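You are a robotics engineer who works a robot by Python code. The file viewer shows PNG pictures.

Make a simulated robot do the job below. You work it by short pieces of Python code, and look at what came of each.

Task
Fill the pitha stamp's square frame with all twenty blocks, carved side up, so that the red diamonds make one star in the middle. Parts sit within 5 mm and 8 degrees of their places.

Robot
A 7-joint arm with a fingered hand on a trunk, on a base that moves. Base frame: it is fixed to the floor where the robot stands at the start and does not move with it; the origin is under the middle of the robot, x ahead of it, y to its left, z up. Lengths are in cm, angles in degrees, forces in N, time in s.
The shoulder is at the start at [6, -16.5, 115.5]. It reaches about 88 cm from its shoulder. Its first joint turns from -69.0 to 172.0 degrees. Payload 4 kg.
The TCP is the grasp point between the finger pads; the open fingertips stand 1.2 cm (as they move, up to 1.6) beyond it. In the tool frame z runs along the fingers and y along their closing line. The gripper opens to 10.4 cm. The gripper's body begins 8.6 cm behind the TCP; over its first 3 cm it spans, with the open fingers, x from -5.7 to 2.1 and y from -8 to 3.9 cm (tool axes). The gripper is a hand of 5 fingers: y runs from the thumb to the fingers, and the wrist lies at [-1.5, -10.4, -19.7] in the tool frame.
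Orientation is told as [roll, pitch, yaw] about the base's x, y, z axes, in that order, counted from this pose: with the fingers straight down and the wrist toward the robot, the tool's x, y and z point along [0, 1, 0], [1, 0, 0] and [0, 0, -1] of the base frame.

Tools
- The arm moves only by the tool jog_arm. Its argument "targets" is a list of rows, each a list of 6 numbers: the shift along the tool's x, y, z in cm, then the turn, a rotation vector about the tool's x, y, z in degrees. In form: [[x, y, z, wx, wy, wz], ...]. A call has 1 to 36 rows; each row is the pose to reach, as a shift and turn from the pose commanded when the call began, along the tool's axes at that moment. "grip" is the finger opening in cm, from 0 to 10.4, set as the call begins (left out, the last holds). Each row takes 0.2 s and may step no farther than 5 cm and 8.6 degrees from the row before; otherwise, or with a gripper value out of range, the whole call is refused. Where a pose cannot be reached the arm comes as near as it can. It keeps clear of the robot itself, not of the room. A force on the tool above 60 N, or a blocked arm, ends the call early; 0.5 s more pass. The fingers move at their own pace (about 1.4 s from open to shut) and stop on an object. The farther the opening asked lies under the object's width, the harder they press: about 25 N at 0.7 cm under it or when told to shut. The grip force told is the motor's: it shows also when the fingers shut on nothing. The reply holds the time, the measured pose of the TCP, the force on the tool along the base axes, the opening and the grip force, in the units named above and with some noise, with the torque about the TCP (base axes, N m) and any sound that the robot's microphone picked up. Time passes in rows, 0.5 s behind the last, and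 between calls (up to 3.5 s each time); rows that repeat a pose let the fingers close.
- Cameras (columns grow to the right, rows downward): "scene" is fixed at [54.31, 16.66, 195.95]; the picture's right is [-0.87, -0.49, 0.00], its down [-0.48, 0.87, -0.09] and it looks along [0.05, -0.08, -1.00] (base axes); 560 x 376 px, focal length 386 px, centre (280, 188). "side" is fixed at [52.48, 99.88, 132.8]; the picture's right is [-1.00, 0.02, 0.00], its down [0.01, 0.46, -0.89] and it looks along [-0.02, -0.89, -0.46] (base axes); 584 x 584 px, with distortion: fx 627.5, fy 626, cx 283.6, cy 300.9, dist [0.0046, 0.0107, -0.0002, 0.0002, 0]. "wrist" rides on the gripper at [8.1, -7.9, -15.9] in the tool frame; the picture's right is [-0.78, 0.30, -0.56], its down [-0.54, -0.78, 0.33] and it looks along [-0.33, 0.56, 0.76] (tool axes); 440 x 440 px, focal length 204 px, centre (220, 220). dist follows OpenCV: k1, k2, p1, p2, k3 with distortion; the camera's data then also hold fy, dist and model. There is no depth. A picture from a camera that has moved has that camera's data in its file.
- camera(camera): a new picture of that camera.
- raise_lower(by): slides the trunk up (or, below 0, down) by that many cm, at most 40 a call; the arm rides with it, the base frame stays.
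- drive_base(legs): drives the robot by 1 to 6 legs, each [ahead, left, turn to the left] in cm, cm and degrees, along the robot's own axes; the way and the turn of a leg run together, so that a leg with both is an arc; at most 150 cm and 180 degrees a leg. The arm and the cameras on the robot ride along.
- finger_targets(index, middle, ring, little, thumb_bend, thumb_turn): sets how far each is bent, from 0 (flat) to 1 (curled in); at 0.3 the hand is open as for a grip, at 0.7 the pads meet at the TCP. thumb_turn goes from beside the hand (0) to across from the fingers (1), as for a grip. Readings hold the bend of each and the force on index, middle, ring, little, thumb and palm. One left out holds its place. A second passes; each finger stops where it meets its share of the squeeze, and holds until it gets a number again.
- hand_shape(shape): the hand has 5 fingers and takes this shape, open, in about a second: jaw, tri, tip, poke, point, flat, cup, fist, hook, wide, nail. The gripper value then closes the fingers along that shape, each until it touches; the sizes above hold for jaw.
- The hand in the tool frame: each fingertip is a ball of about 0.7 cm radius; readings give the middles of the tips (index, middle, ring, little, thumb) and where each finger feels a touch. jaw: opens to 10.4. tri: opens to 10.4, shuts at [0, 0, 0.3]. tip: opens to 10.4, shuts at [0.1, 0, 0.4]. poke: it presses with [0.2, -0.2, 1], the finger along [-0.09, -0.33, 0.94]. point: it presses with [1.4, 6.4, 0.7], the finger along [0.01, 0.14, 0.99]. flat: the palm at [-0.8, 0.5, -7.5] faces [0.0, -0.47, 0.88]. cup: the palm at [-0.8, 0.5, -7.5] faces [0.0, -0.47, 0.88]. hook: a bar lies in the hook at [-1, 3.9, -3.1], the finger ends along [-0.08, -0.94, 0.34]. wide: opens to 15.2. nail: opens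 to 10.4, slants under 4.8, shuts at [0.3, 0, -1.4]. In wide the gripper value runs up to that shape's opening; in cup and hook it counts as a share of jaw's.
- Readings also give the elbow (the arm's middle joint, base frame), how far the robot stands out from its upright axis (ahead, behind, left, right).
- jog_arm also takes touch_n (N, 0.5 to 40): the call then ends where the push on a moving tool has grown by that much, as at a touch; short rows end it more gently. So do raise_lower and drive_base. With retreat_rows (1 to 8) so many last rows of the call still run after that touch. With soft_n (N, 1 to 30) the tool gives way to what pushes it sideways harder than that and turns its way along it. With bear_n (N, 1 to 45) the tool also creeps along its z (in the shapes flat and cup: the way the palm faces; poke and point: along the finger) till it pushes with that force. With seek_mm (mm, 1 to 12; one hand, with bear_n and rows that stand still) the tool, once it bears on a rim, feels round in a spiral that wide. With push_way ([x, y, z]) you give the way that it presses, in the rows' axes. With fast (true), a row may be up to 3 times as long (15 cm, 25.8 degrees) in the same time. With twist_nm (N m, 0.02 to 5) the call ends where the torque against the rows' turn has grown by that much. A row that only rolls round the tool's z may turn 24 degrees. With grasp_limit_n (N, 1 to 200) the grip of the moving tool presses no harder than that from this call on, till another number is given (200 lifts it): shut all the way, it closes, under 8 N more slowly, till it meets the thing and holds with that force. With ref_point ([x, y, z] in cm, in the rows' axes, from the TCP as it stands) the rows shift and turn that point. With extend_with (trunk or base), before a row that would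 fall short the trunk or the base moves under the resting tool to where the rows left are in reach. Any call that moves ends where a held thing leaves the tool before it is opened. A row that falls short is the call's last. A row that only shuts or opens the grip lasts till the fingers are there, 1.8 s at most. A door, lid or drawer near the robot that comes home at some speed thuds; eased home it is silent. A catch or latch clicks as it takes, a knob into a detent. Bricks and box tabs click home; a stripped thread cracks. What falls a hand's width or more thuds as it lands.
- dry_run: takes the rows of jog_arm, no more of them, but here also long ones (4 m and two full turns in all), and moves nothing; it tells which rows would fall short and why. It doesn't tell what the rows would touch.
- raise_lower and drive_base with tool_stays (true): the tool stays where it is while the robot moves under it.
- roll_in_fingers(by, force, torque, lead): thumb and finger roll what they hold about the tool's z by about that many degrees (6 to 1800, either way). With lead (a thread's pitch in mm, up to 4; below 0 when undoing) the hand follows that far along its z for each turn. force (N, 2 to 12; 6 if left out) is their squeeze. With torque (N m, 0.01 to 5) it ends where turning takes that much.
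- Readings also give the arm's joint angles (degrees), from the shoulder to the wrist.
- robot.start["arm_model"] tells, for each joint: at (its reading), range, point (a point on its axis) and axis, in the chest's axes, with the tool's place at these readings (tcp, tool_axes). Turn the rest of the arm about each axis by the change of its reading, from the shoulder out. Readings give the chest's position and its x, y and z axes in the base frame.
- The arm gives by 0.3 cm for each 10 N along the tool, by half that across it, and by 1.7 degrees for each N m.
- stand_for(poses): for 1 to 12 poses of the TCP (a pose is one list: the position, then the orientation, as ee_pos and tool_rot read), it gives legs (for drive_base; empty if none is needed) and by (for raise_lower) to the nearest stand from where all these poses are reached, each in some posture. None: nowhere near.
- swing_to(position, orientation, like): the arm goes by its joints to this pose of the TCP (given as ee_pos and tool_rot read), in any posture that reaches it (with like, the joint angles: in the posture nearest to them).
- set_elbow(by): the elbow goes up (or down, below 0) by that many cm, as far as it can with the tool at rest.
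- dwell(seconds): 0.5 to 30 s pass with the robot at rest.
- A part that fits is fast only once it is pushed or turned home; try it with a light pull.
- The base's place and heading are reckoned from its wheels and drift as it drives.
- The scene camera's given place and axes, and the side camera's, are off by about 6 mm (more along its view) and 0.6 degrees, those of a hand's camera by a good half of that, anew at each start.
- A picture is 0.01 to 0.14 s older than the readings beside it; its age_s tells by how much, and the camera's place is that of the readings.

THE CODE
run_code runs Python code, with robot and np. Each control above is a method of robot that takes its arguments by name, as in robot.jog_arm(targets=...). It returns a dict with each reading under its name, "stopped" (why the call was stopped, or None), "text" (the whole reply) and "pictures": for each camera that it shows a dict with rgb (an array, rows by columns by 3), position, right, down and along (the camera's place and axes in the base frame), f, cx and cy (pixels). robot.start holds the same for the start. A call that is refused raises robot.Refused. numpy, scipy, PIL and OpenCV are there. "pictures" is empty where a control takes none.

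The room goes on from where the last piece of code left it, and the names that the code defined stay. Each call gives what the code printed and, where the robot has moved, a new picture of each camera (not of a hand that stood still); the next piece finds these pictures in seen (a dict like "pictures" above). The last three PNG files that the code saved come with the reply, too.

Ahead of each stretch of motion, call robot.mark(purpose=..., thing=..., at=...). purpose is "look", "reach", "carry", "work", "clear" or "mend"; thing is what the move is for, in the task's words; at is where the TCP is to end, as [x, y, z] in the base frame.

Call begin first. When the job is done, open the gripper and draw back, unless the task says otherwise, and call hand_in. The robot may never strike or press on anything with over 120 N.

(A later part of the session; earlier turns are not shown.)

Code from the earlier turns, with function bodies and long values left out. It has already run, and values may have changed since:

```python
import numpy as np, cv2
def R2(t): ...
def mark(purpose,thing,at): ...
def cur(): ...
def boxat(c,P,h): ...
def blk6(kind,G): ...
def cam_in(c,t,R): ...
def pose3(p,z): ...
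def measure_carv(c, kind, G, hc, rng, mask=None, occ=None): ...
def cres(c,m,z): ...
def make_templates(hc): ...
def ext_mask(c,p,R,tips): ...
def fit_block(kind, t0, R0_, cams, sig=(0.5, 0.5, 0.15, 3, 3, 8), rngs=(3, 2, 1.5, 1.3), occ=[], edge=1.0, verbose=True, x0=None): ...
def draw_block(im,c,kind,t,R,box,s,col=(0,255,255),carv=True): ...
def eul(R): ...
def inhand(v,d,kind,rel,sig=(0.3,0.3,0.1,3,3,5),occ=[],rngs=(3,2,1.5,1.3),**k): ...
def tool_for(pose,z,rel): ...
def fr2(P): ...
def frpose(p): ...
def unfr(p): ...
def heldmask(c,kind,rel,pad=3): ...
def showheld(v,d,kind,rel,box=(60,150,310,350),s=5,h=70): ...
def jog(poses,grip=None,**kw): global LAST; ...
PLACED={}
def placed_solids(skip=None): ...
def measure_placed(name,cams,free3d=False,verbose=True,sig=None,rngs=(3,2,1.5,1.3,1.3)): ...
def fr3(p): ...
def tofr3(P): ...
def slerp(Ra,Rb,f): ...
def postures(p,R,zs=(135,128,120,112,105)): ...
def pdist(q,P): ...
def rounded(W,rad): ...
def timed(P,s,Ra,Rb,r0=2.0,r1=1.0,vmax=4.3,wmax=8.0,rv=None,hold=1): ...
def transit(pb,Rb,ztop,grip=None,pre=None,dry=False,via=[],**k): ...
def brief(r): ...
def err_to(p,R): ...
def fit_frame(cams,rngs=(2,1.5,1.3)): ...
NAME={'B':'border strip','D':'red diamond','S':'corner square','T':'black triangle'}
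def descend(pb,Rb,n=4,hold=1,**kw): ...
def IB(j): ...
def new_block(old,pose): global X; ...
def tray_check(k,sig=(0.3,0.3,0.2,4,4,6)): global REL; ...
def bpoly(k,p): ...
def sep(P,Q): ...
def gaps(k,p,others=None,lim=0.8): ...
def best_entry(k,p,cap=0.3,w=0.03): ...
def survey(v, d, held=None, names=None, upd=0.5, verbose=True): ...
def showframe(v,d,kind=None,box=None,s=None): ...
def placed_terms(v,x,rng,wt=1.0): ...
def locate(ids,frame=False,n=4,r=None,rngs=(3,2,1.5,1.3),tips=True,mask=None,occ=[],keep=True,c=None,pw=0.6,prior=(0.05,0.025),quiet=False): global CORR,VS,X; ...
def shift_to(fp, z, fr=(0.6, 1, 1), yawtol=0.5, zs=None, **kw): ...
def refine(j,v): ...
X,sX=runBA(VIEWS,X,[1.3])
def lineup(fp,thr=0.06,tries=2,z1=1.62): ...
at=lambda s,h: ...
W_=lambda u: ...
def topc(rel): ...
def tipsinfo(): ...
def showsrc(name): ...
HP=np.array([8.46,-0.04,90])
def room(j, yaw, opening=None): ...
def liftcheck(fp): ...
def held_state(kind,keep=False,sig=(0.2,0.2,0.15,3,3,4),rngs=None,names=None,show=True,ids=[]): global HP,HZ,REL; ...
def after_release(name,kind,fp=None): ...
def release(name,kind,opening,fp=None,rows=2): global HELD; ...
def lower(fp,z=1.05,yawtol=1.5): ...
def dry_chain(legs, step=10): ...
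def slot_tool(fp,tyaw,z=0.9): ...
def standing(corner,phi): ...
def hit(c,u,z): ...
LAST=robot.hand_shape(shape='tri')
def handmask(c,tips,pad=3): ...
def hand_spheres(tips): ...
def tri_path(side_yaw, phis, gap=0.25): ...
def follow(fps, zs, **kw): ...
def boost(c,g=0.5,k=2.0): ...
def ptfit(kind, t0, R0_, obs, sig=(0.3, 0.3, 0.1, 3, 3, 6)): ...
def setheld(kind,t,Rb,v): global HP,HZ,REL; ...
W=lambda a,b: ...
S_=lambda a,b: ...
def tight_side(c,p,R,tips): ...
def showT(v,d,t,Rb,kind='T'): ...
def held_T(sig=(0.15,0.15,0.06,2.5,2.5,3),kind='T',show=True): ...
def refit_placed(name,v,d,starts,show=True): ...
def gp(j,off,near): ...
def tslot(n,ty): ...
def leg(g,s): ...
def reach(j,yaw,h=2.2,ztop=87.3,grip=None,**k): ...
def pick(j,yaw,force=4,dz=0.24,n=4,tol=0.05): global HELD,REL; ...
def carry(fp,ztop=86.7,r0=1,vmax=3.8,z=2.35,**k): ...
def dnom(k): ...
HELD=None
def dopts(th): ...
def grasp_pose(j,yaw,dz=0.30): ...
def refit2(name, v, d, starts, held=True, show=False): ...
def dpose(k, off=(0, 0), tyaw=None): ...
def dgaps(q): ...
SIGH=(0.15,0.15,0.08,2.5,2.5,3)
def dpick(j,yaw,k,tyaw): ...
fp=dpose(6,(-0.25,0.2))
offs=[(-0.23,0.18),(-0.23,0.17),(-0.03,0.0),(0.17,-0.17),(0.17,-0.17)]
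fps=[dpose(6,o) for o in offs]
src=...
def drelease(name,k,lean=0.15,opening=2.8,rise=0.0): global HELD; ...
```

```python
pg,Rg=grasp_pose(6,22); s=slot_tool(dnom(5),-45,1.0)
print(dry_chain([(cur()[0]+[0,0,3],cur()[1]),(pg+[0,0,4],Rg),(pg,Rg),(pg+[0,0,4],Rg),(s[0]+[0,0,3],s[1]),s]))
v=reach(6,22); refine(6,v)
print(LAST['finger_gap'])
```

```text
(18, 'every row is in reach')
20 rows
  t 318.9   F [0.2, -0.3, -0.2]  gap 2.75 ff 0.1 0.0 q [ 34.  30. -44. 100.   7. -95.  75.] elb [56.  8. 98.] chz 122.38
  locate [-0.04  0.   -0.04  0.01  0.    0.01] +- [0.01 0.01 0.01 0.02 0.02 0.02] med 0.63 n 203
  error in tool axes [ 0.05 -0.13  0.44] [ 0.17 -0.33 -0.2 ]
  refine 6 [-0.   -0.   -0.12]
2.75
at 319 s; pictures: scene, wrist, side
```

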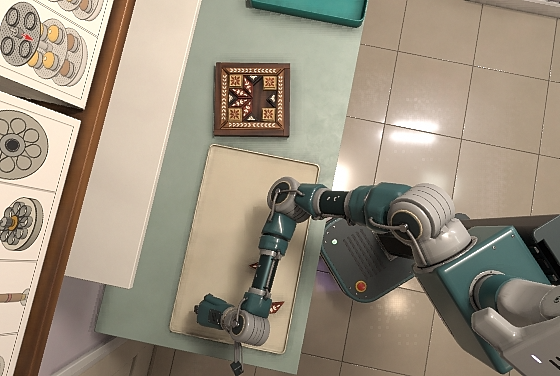

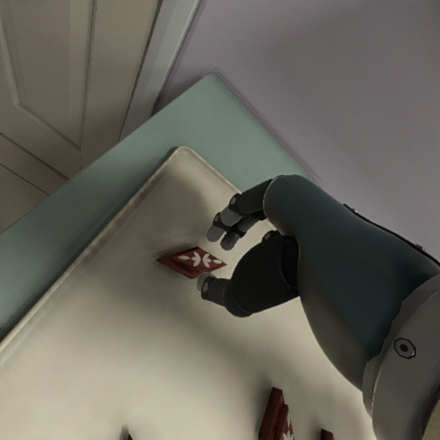

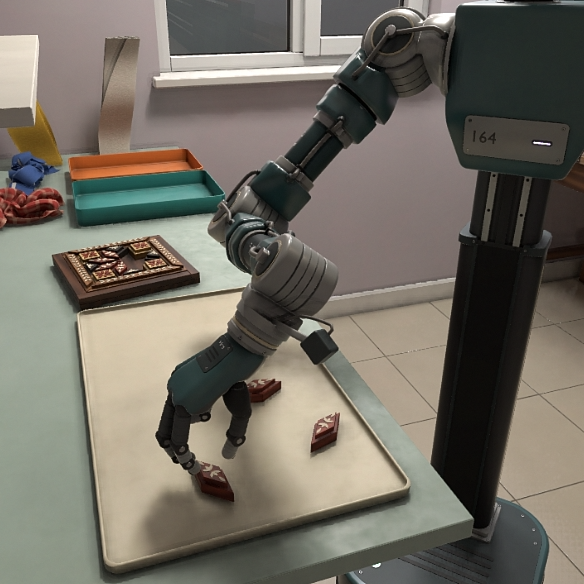

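```python
ok=dpick(6,22,5,-17); print(ok)
```

```text
5 rows
  t 320.0   F [0.7, 0.0, -0.2]  gap 3.27 ff 0.0 0.0 q [ 33.  30. -44.  98.   5. -92.  76.] elb [55.  8. 98.] chz 122.38
  locate [ 0.04  0.11  0.06 -0.    0.   -0.  ] +- [0.01 0.01 0.01 0.02 0.02 0.02] med 0.52 n 158
  error in tool axes [ 0.21 -0.    0.06] [-0.06  0.2   0.36]
  open tips [[0.94, 2.38, 0.38], [-0.77, 2.42, 0.43], [-0.01, -2.48, 0.33]]
7 rows
  t 321.5   F [0.1, -0.1, 1.5] [0.1, 0.16, 1.16] gap 1.73 ff 1.6 4.0 q [ 33.  30. -44.  98.   6. -93.  76.] elb [55.  8. 98.] chz 122.38
   ['touch: [[0.88, 0.89, 0.39], [-0.64, 1.08, 1.03], -, -, [0.09, -1.19, 0.39]]']
  locate [ 0.21  0.    0.03 -0.   -0.    0.02] +- [0.02 0.03 0.03 0.02 0.02 0.02] med 0.57 n 76
  error in tool axes [-0.1  -0.05 -0.08] [-0.12  0.3   0.2 ]
 fit D [ 0.    0.13 -0.04  0.35  0.18 -3.43] +- [0.01 0.   0.01 0.23 0.23 0.12] [(83, 0.55), (120, 0.35), (66, 0.41), (107, 0.28)]
 block at [59.45 44.93 80.59] [  0.34   0.19 131.2 ]  top centre in tool [ 0.52 -0.17  0.4 ]
[1.6, 3.0, 0.1, 0.0, 4.0, 0.0] 3.5 [[0.93, 1.42, 0.33], [-0.95, 1.46, 0.34], [-0.01, -1.8, 0.26]]
False
at 322 s; pictures: scene, wrist, side, b.png, c.png
```

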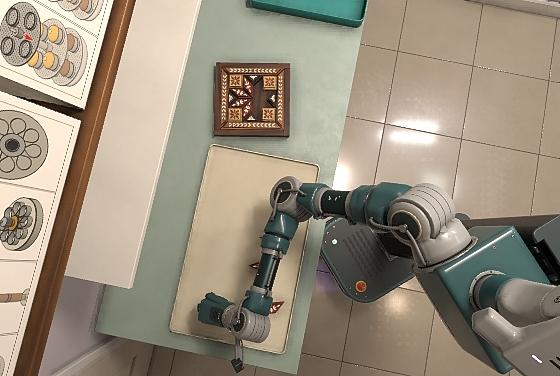

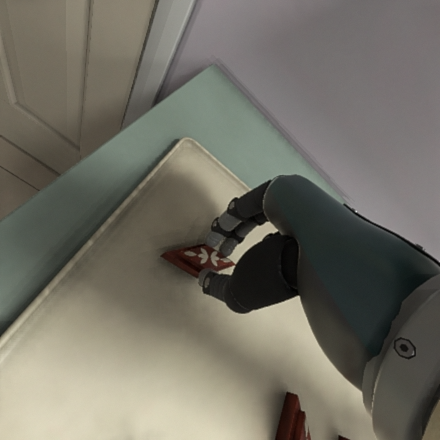

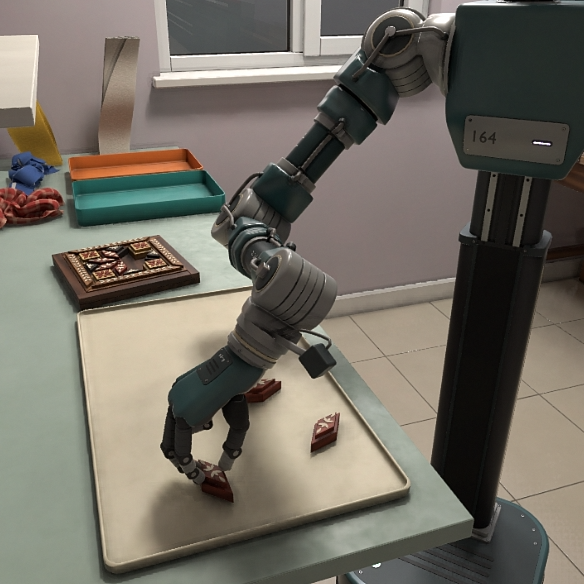

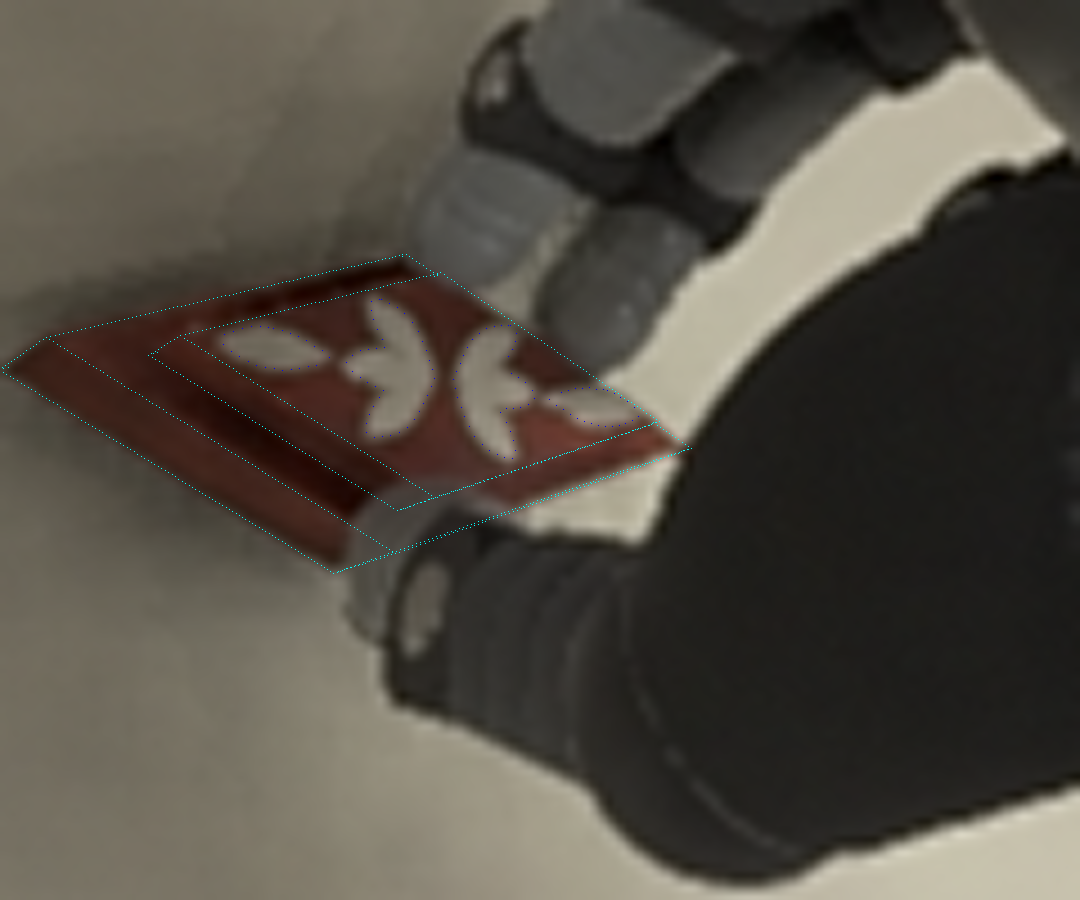

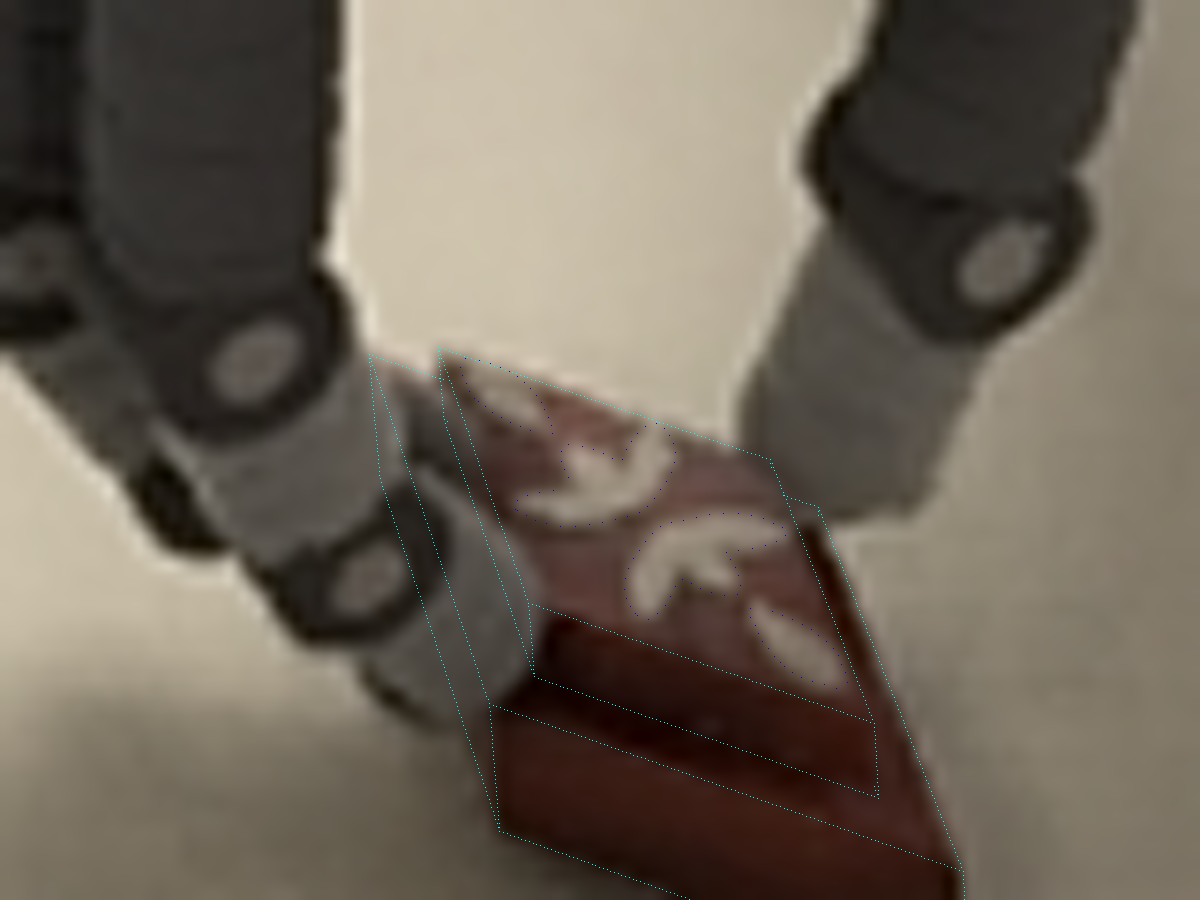

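```python
ok=liftcheck(dpose(5,tyaw=-17)); print(LAST['finger forces'],LAST['fingertips'])
```

```text
3 rows
  t 322.4   F [-0.2, -1.5, -0.4]  gap 1.65 ff 1.7 4.0 q [ 33.  30. -44. 100.   6. -94.  75.] elb [56.  8. 98.] chz 122.38
   ['touch: [[0.93, 0.88, 0.38], [-0.53, 1.13, 0.89], -, -, [0.08, -1.23, 0.44]]']
  locate [ 0.1  -0.05 -0.05  0.   -0.    0.02] +- [0.02 0.03 0.03 0.02 0.02 0.02] med 0.70 n 87
 fit D [ 0.01  0.01  0.01 -0.54 -0.91  0.21] +- [0.01 0.   0.01 0.22 0.23 0.11] [(76, 0.52), (97, 0.4), (66, 0.39), (109, 0.34)]
 block at [59.54 44.85 81.9 ] [ -0.29  -0.7  131.36]  top centre in tool [ 0.53 -0.19  0.39]
 lift: slid -0.01 turned [-0.21  1.04 -0.18] OK
[1.7, 2.2, 0.0, 0.0, 4.0, 0.1] [[0.76, 1.48, 0.36], [-0.92, 1.43, 0.52], [-2.43, -0.58, -6.08], [-3.64, -0.73, -6.64], [-0.01, -1.8, 0.26]]
at 322 s; pictures: scene, wrist, side, b.png, c.png
```

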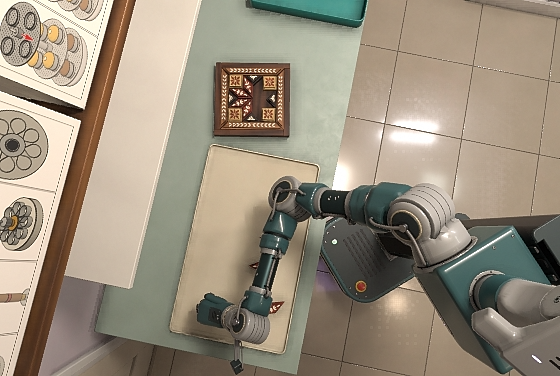

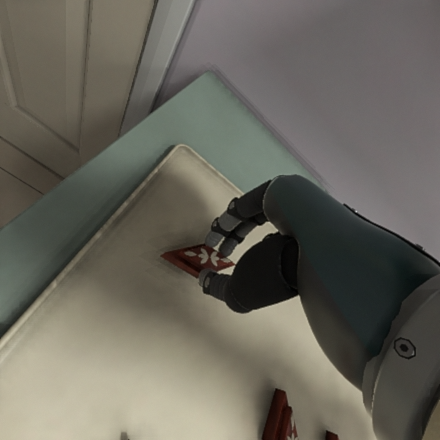

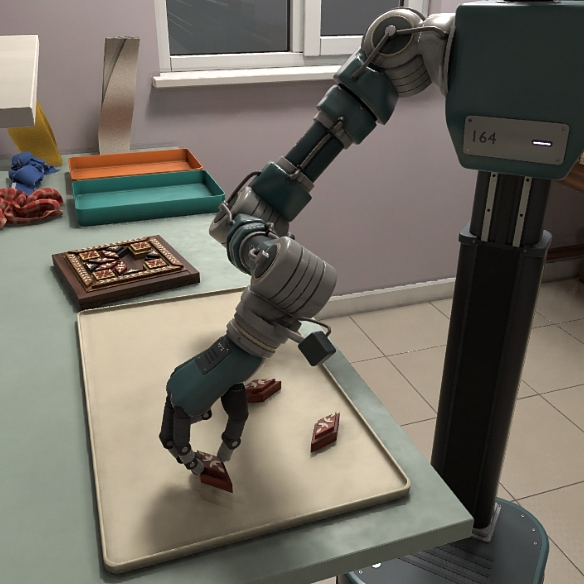

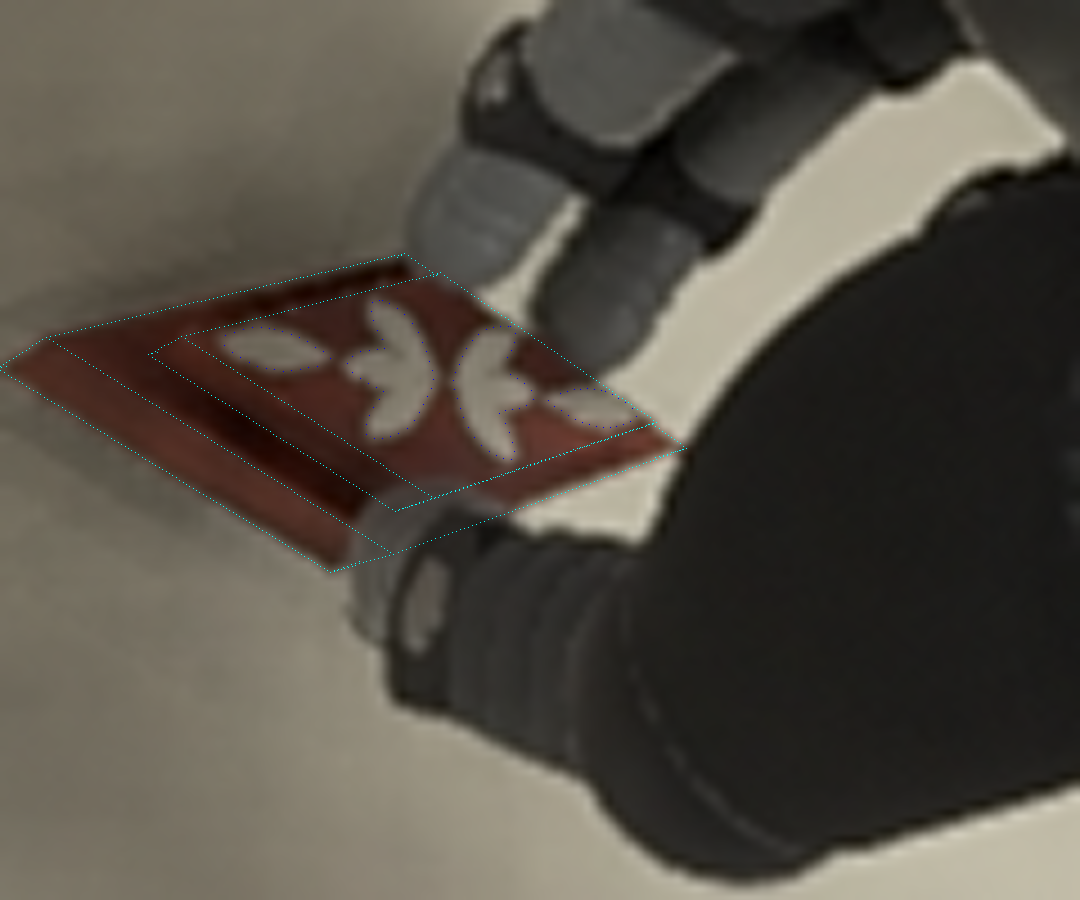

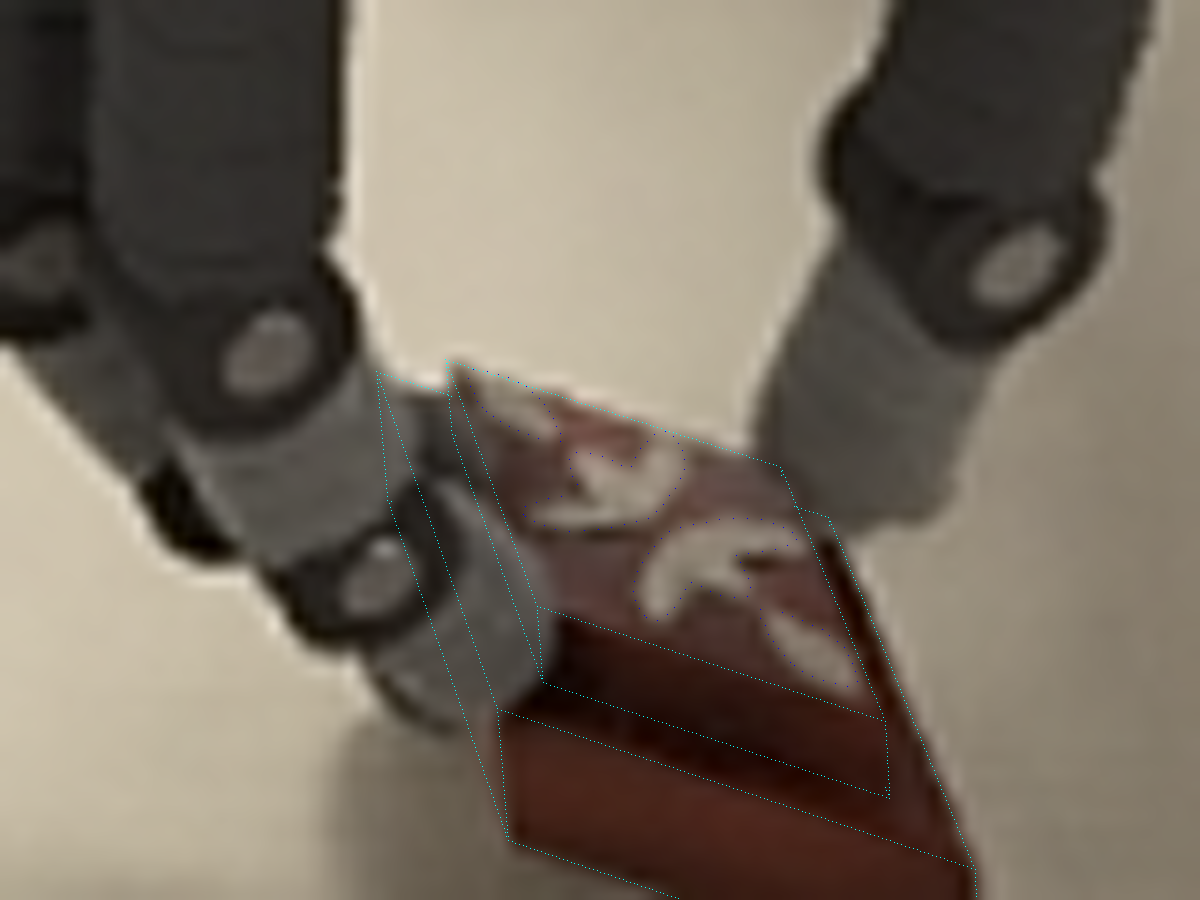

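```python
fp=dpose(5,(0.0,0.25),-17); print(fp,dgaps(fp))
v,d=carry(fp)
for nme in ('D6','SEN','TE','SSE'): 
    q=PLACED[nme][1].copy(); refit2(nme,v,d,[q])
print('D5',dgaps(dnom(5)))
```

```text
[-1.48 -3.33 67.5 ] {'BE': 0.522, 'SSE': 0.209, 'TE': 0.068, 'D1': 0.091, 'D0': 0.346, 'D7': 0.351, 'D6': 0.012}
22 rows
  t 327.8   F [-0.4, 0.0, -0.2]  gap 1.63 ff 1.5 3.3 q [ 17. 117. -91. 102.   6. -23. 150.] elb [ 57. -19. 136.] chz 122.41
   ['touch: [[0.93, 0.99, 0.41], [-0.69, 0.86, 0.63], -, -, [0.18, -1.37, 0.4]]']
   [1.5, 1.8, 0.1, 0.0, 3.3, 0.0]
  locate [ 0.03 -0.18  0.06  0.03  0.01  0.02] +- [0.   0.   0.   0.02 0.01 0.01] med 0.27 n 2910
 fit D [-0.01 -0.04 -0.04  2.5   0.58 -0.35] +- [0.02 0.01 0.03 0.43 0.46 0.2 ] [(78, 0.7), (107, 0.31), (20, 0.38), (19, 0.21)]
 block at [ 81.78 -17.99  84.11] [ 2.54  1.16 95.64]  top centre in tool [ 0.53 -0.14  0.44]
 survey {'BS': [-0.0, -0.01, 0.05], 'BN': [-0.01, -0.01, 0.07], 'BW': [-0.0, -0.0, 0.03], 'SNW': [-0.0, 0.0, -0.04], 'SEN': [0.01, 0.05, -0.08], 'SWS': [0.01, 0.0, -0.02], 'TS': [-0.01, 0.01, 0.03], 'TN': [-0.01, -0.01, 0.36], 'TW': [0.02, -0.01, 0.25], 'D1': [-0.0, 0.0, 0.03], 'D0': [-0.0, 0.0, 0.12], 'D7': [-0.0, -0.0, -0.06], 'D6': [0.02, -0.01, -0.19]}
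 IN FRAME [-1.49 -3.33 67.3 ] above floor 2.84 tilt [2.54 1.16] {'BE': 0.531, 'SSE': 0.191, 'TE': 0.088, 'D1': 0.085, 'D0': 0.34, 'D7': 0.345, 'D6': 0.021}
  D6 [  1.44  -3.79 112.99] score 35 n 120 moved [ 0.01 -0.01 -0.1 ]
  SEN [ 5.18 -5.18 89.82] score 42 n 152 moved [ 0.    0.02 -0.04]
  TE [-0.12 -5.9  -5.38] score 3 n 23 moved [ 0.12  0.04 -4.28]
  SSE [-5.19 -4.93 90.31] score 27 n 152 moved [-0.01  0.01 -0.02]
D5 {'BE': 0.272, 'SSE': 0.217, 'TE': -0.262, 'D1': 0.138, 'D0': 0.365, 'D7': 0.349, 'D6': 0.038}
at 328 s; pictures: scene, wrist, side, b.png, c.png
```

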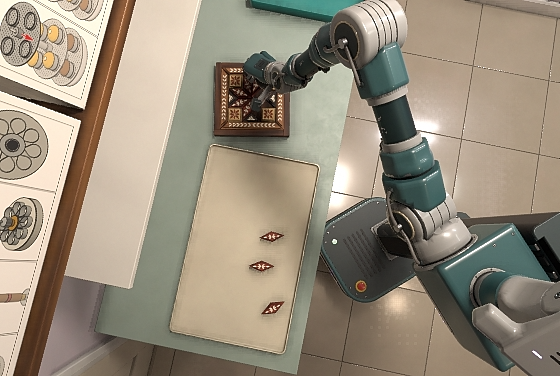

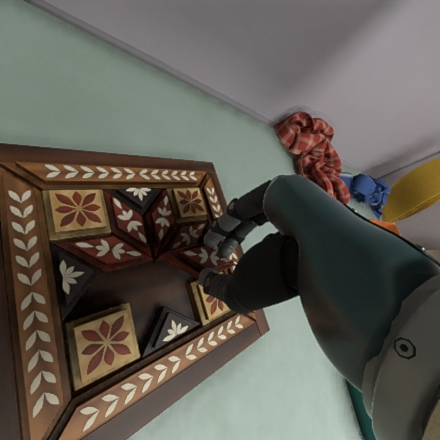

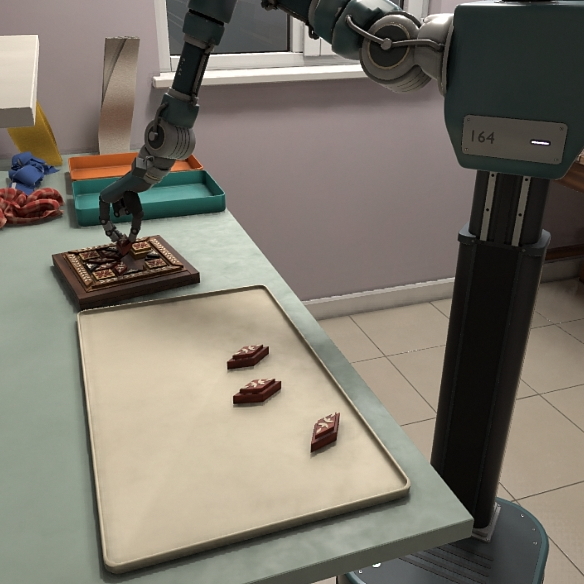

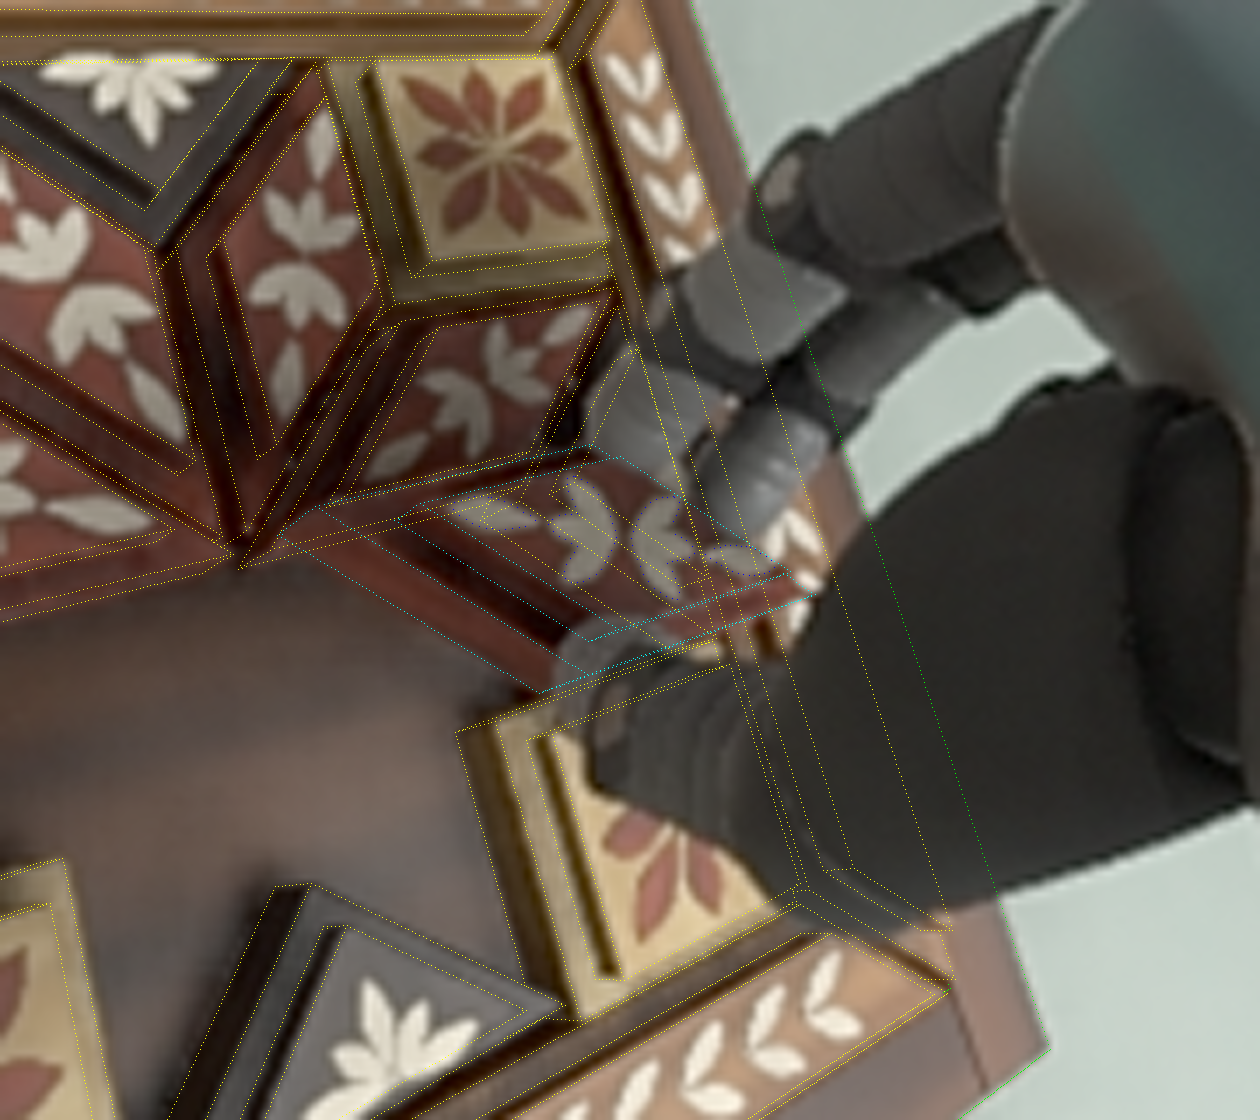

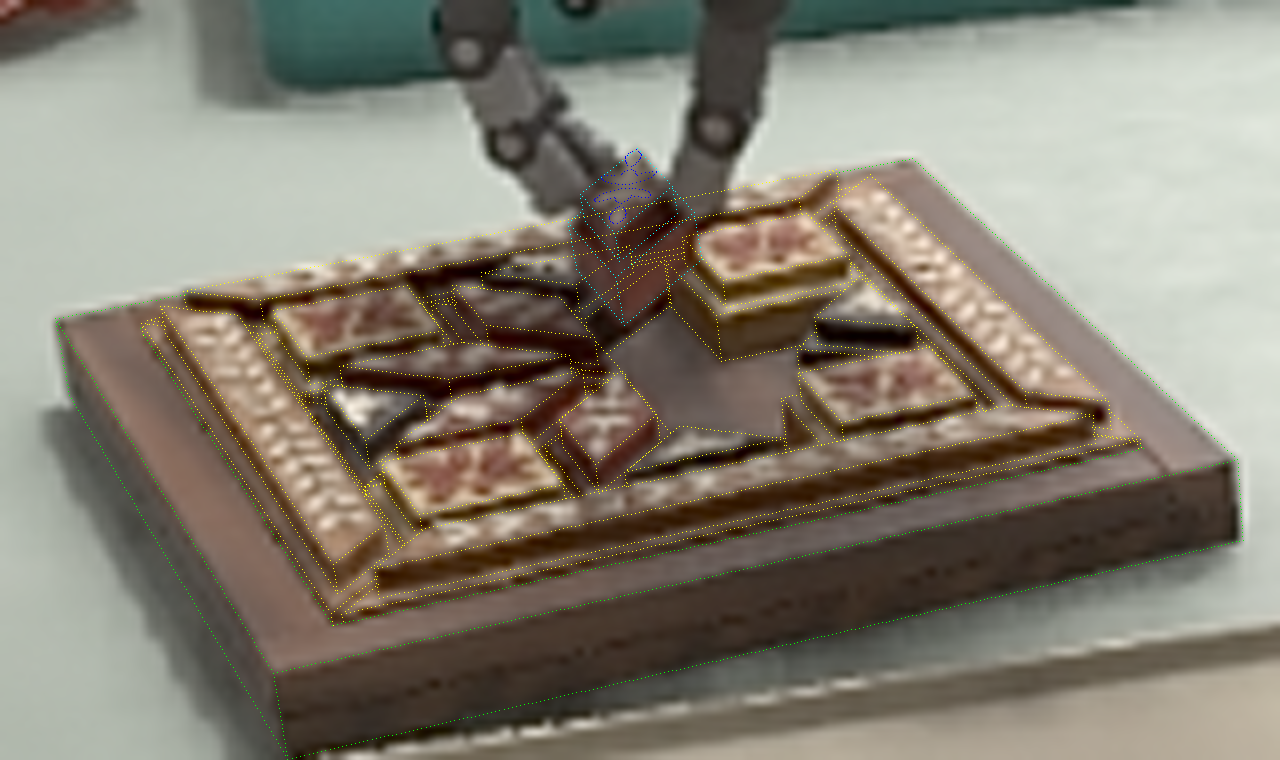

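```python
PLACED['TE'][1]=np.array([-0.24,-5.94,-1.1])
offs=[(0.05,0.2),(0.1,0.15),(0.25,0.1),(0.6,0.03),(0.6,0.03),(0.2,0.15),(0.0,0.2),(0.0,0.2)]
r=follow([dpose(5,o) for o in offs],[2.3,1.85,1.63,1.62,1.62,1.62,1.58,1.58],touch_n=2.5)
v,d=held_state('D',sig=SIGH,show=False)
q=PLACED['D6'][1].copy(); refit2('D6',v,d,[q,q+[0.2,0,0],q+[0.15,0,-2]])
print(dgaps(HP),dgaps(dnom(5))); showframe(v,d,'D')
```

```text
8 rows
  t 329.7   F [0.2, -0.2, -1.2]  gap 1.63 ff 1.7 3.3 q [ 19. 115. -93. 101.   5. -23. 151.] elb [ 58. -19. 134.] chz 122.41
   ['touch: [[0.92, 0.96, 0.4], [-0.75, 0.98, 0.66], -, -, [0.17, -1.27, 0.43]]']
  locate [ 0.06  0.04  0.   -0.02 -0.02  0.1 ] +- [0.   0.   0.   0.02 0.01 0.01] med 0.26 n 2749
 fit D [ 0.03  0.01  0.03 -2.58 -0.74  0.47] +- [0.02 0.01 0.03 0.48 0.47 0.19] [(76, 0.43), (104, 0.33), (20, 0.2), (20, 0.21)]
 block at [ 81.9  -17.95  82.73] [ 0.19 -0.05 96.16]  top centre in tool [ 0.56 -0.16  0.41]
 survey {'BS': [-0.0, -0.0, 0.06], 'BN': [-0.0, -0.0, -0.01], 'BW': [0.0, -0.0, 0.03], 'SNW': [0.0, 0.0, 0.03], 'SEN': [-0.0, 0.01, -0.02], 'SWS': [0.0, 0.0, 0.07], 'TS': [-0.0, 0.0, 0.03], 'TN': [-0.01, -0.0, -0.41], 'TW': [0.0, 0.0, 0.2], 'D1': [-0.0, -0.0, 0.04], 'D0': [-0.0, 0.0, 0.04], 'D7': [-0.0, -0.0, -0.01], 'D6': [0.23, 0.04, -0.63]}
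 IN FRAME [-1.36 -3.36 67.82] above floor 1.46 tilt [ 0.19 -0.05] {'BE': 0.49, 'SSE': 0.359, 'TE': -0.054, 'D1': 0.043, 'D0': 0.241, 'D7': 0.244, 'D6': 0.055}
  D6 [  1.67  -3.75 112.3 ] score 39 n 136 moved [ 0.11  0.02 -0.37]
{'BE': 0.49, 'SSE': 0.359, 'TE': -0.054, 'D1': 0.043, 'D0': 0.241, 'D7': 0.244, 'D6': 0.169} {'BE': 0.272, 'SSE': 0.217, 'TE': -0.112, 'D1': 0.136, 'D0': 0.364, 'D7': 0.349, 'D6': 0.295}
at 330 s; pictures: scene, wrist, side, b.png, c.png
```

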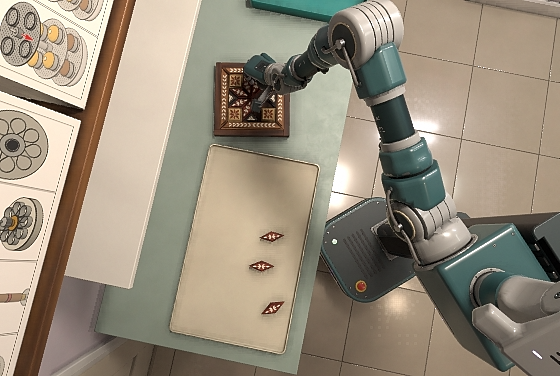

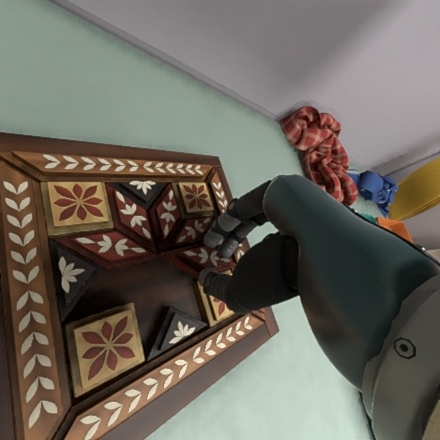

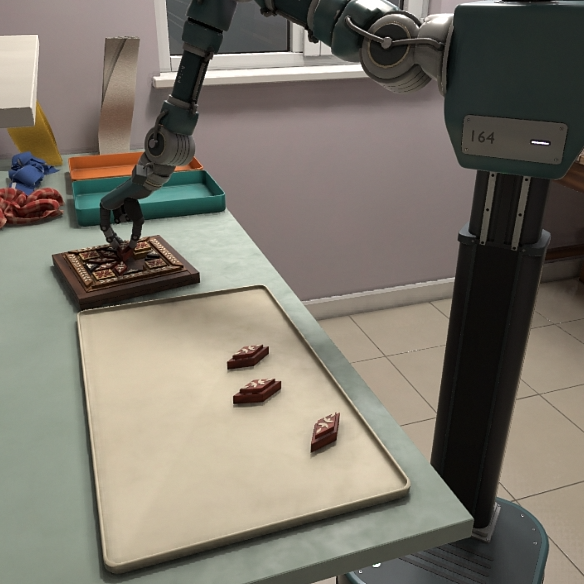

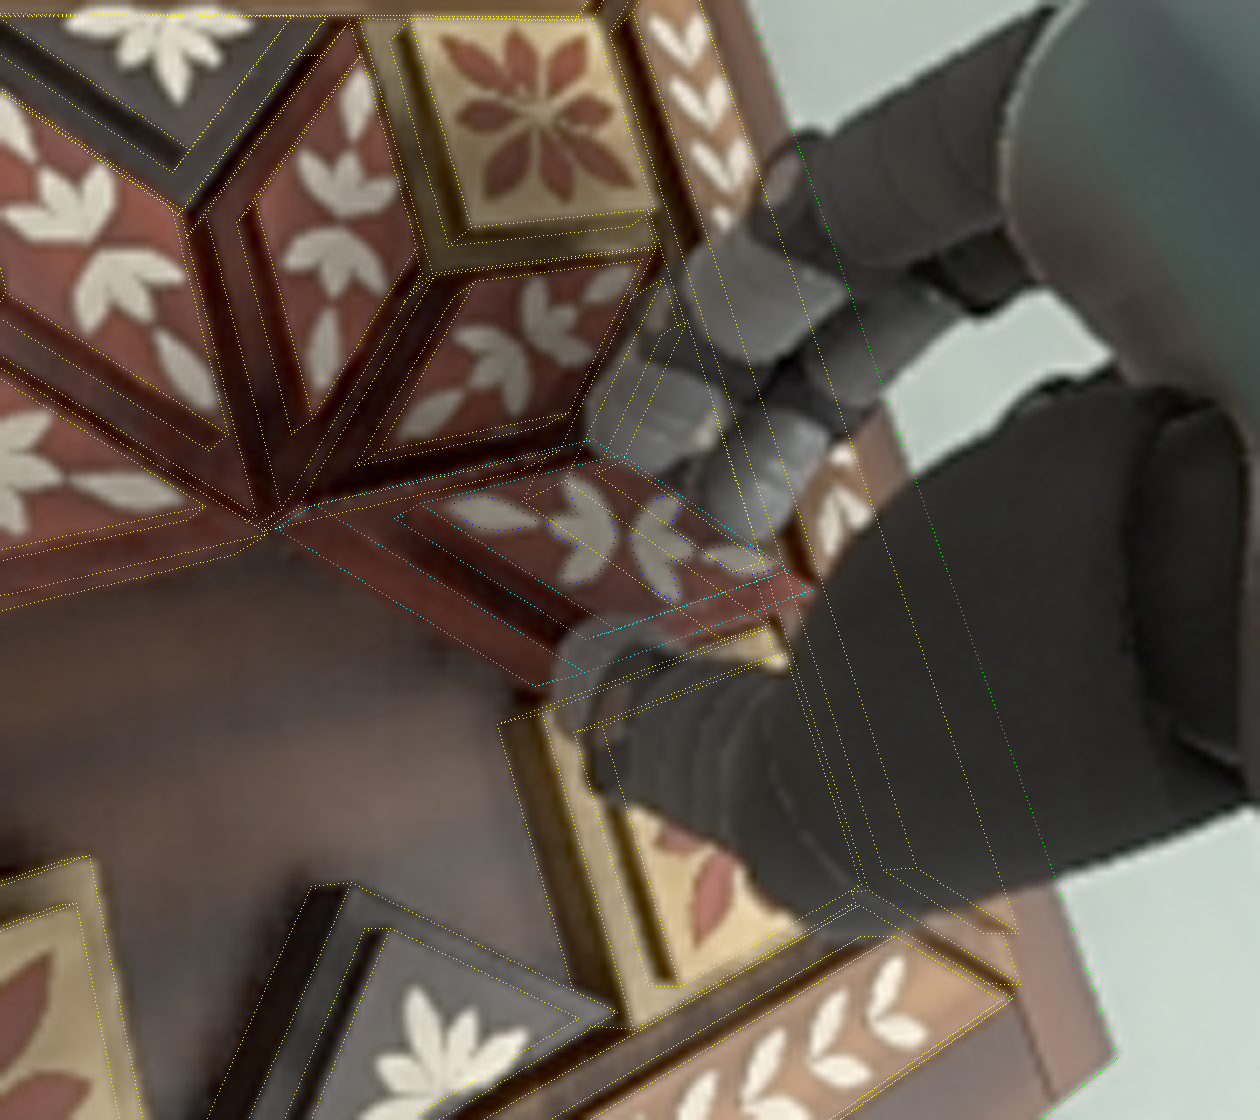

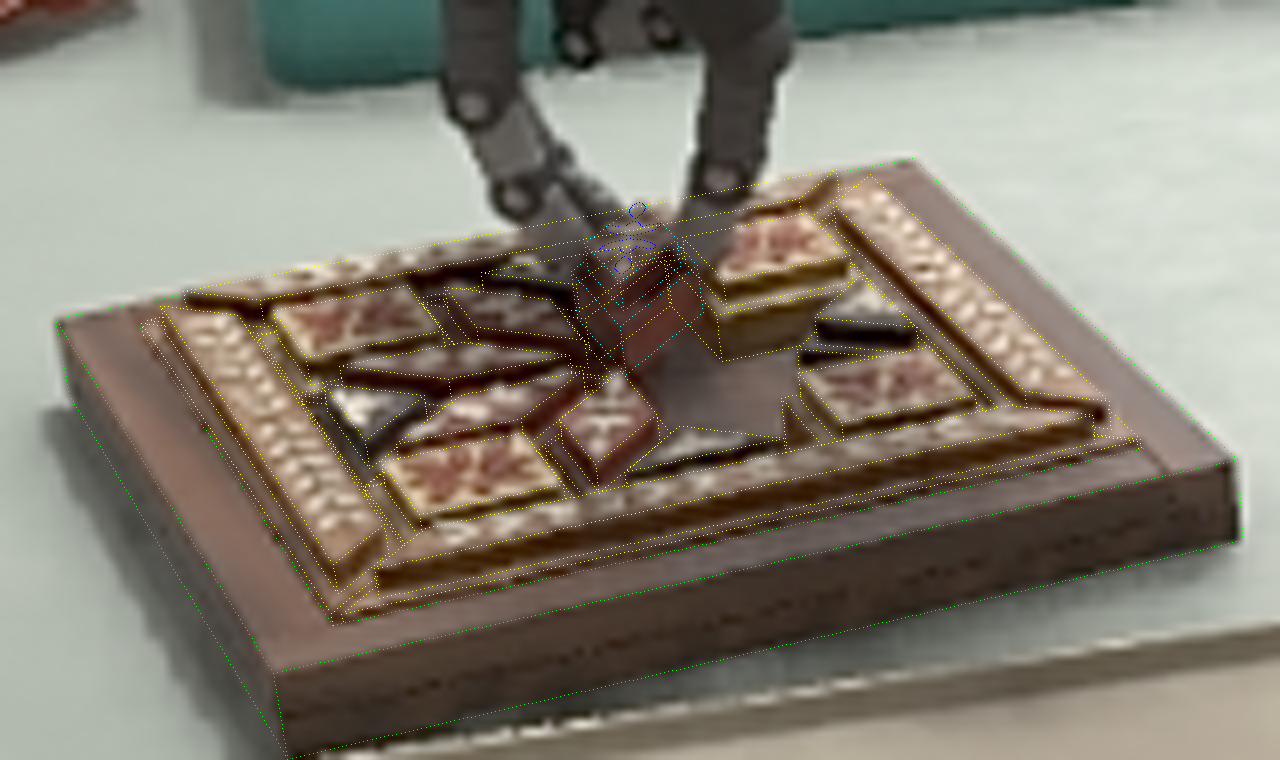

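```python
PLACED['TE'][1]=np.array([-0.09,-6.07,-0.3])
fp=dpose(5,(-0.02,0.21)); fp[2]=HP[2]; print(dgaps(fp))
r=follow([fp]*5,[1.47,1.42,1.2,1.0,1.0],touch_n=2.0)
v,d=held_state('D',sig=SIGH,show=False)
```

```text
{'BE': 0.474, 'SSE': 0.216, 'TE': 0.268, 'D1': 0.131, 'D0': 0.385, 'D7': 0.387, 'D6': 0.313}
5 rows
  t 331.0   F [0.8, 0.4, 0.2]  gap 1.63 ff 1.6 3.3 q [ 19. 115. -94. 100.   5. -23. 151.] elb [ 58. -19. 134.] chz 122.41
   ['touch: [[0.89, 1.05, 0.42], [-0.67, 0.98, 0.54], -, -, [0.23, -1.29, 0.39]]']
  locate [ 0.06 -0.1   0.05 -0.    0.04 -0.02] +- [0.   0.   0.   0.01 0.01 0.01] med 0.26 n 2835
 fit D [ 0.01  0.    0.02 -0.34  0.13  0.01] +- [0.02 0.01 0.03 0.54 0.48 0.19] [(72, 0.44), (104, 0.29), (18, 0.48), (17, 0.21)]
 block at [ 81.89 -17.9   82.37] [-0.18  0.05 96.17]  top centre in tool [ 0.57 -0.16  0.39]
 survey {'BS': [-0.0, -0.01, 0.02], 'BN': [0.0, 0.0, 0.02], 'BW': [-0.0, -0.0, 0.03], 'SNW': [-0.0, -0.0, 0.05], 'SEN': [0.0, 0.0, 0.16], 'SWS': [0.0, -0.0, 0.04], 'TS': [-0.0, -0.0, -0.02], 'TN': [-0.0, 0.0, -0.11], 'TW': [-0.0, -0.0, -0.0], 'D1': [-0.0, 0.0, 0.07], 'D0': [0.0, -0.0, 0.01], 'D7': [-0.0, -0.0, 0.06], 'D6': [-0.0, -0.0, 0.06]}
 IN FRAME [-1.35 -3.3  67.84] above floor 1.10 tilt [-0.18  0.05] {'BE': 0.545, 'SSE': 0.372, 'TE': 0.208, 'D1': 0.011, 'D0': 0.23, 'D7': 0.23, 'D6': 0.156}
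at 331 s; pictures: scene, wrist, side
```

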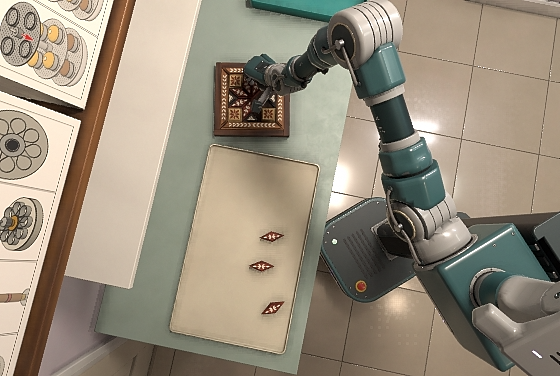

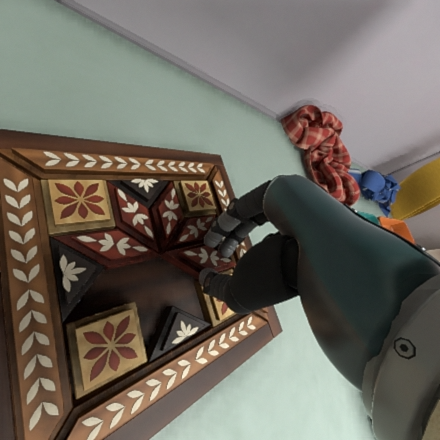

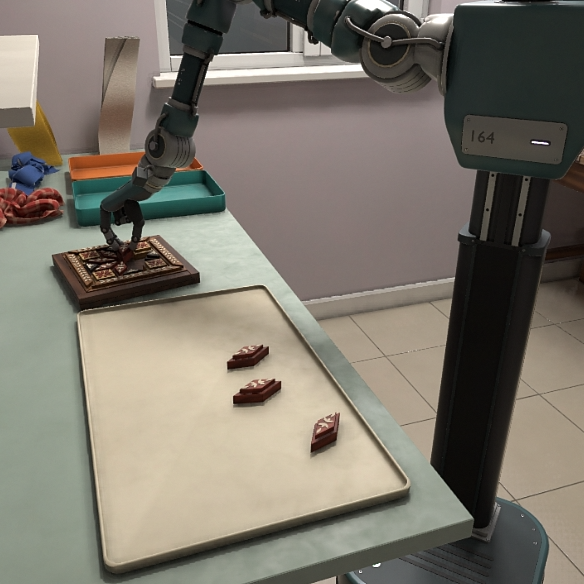

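```python
offs=[(0.02,0.05),(0.0,-0.16),(0.08,-0.19),(0.08,-0.19)]
print(dgaps(dpose(5,offs[-1])))
r=follow([dpose(5,o) for o in offs],[1.03,1.0,1.0,1.0],touch_n=2.0)
v,d=held_state('D',sig=SIGH,show=False)
```

```text
{'BE': 0.082, 'SSE': 0.297, 'TE': -0.068, 'D1': 0.326, 'D0': 0.553, 'D7': 0.346, 'D6': 0.214}
4 rows
  t 331.9   F [0.1, -0.6, -0.4]  gap 1.63 ff 1.5 3.3 q [ 20. 114. -95. 100.   4. -23. 152.] elb [ 58. -19. 134.] chz 122.41
   ['touch: [[1.0, 0.97, 0.38], [-0.75, 1.03, 0.57], -, -, [0.14, -1.24, 0.4]]']
  locate [ 0.05 -0.04  0.05  0.04 -0.05  0.03] +- [0.   0.   0.   0.01 0.01 0.01] med 0.26 n 2765
 fit D [-0.03 -0.01 -0.05  2.08  0.12 -0.02] +- [0.02 0.01 0.04 0.55 0.49 0.2 ] [(76, 0.46), (106, 0.31), (15, 0.35), (21, 0.3)]
 block at [ 81.87 -18.4   82.16] [ 1.93  0.18 96.16]  top centre in tool [ 0.55 -0.15  0.44]
 survey {'BS': [-0.0, -0.0, 0.03], 'BE': [-0.03, 0.02, -0.17], 'BN': [-0.0, 0.0, 0.0], 'BW': [0.0, -0.0, 0.01], 'SNW': [0.0, -0.0, 0.03], 'SEN': [0.0, -0.0, 0.14], 'SWS': [0.0, 0.0, 0.07], 'TS': [0.0, -0.0, 0.11], 'TN': [-0.01, 0.01, -0.25], 'TW': [0.0, 0.0, -0.02], 'D1': [0.0, -0.0, -0.01], 'D0': [-0.0, 0.0, -0.04], 'D7': [0.0, 0.0, 0.01], 'D6': [0.0, -0.0, 0.03]}
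 IN FRAME [-1.6  -3.74 67.82] above floor 0.89 tilt [1.93 0.18] {'BE': 0.097, 'SSE': 0.118, 'TE': 0.079, 'D1': 0.23, 'D0': 0.509, 'D7': 0.485, 'D6': 0.409}
at 332 s; pictures: scene, wrist, side
```

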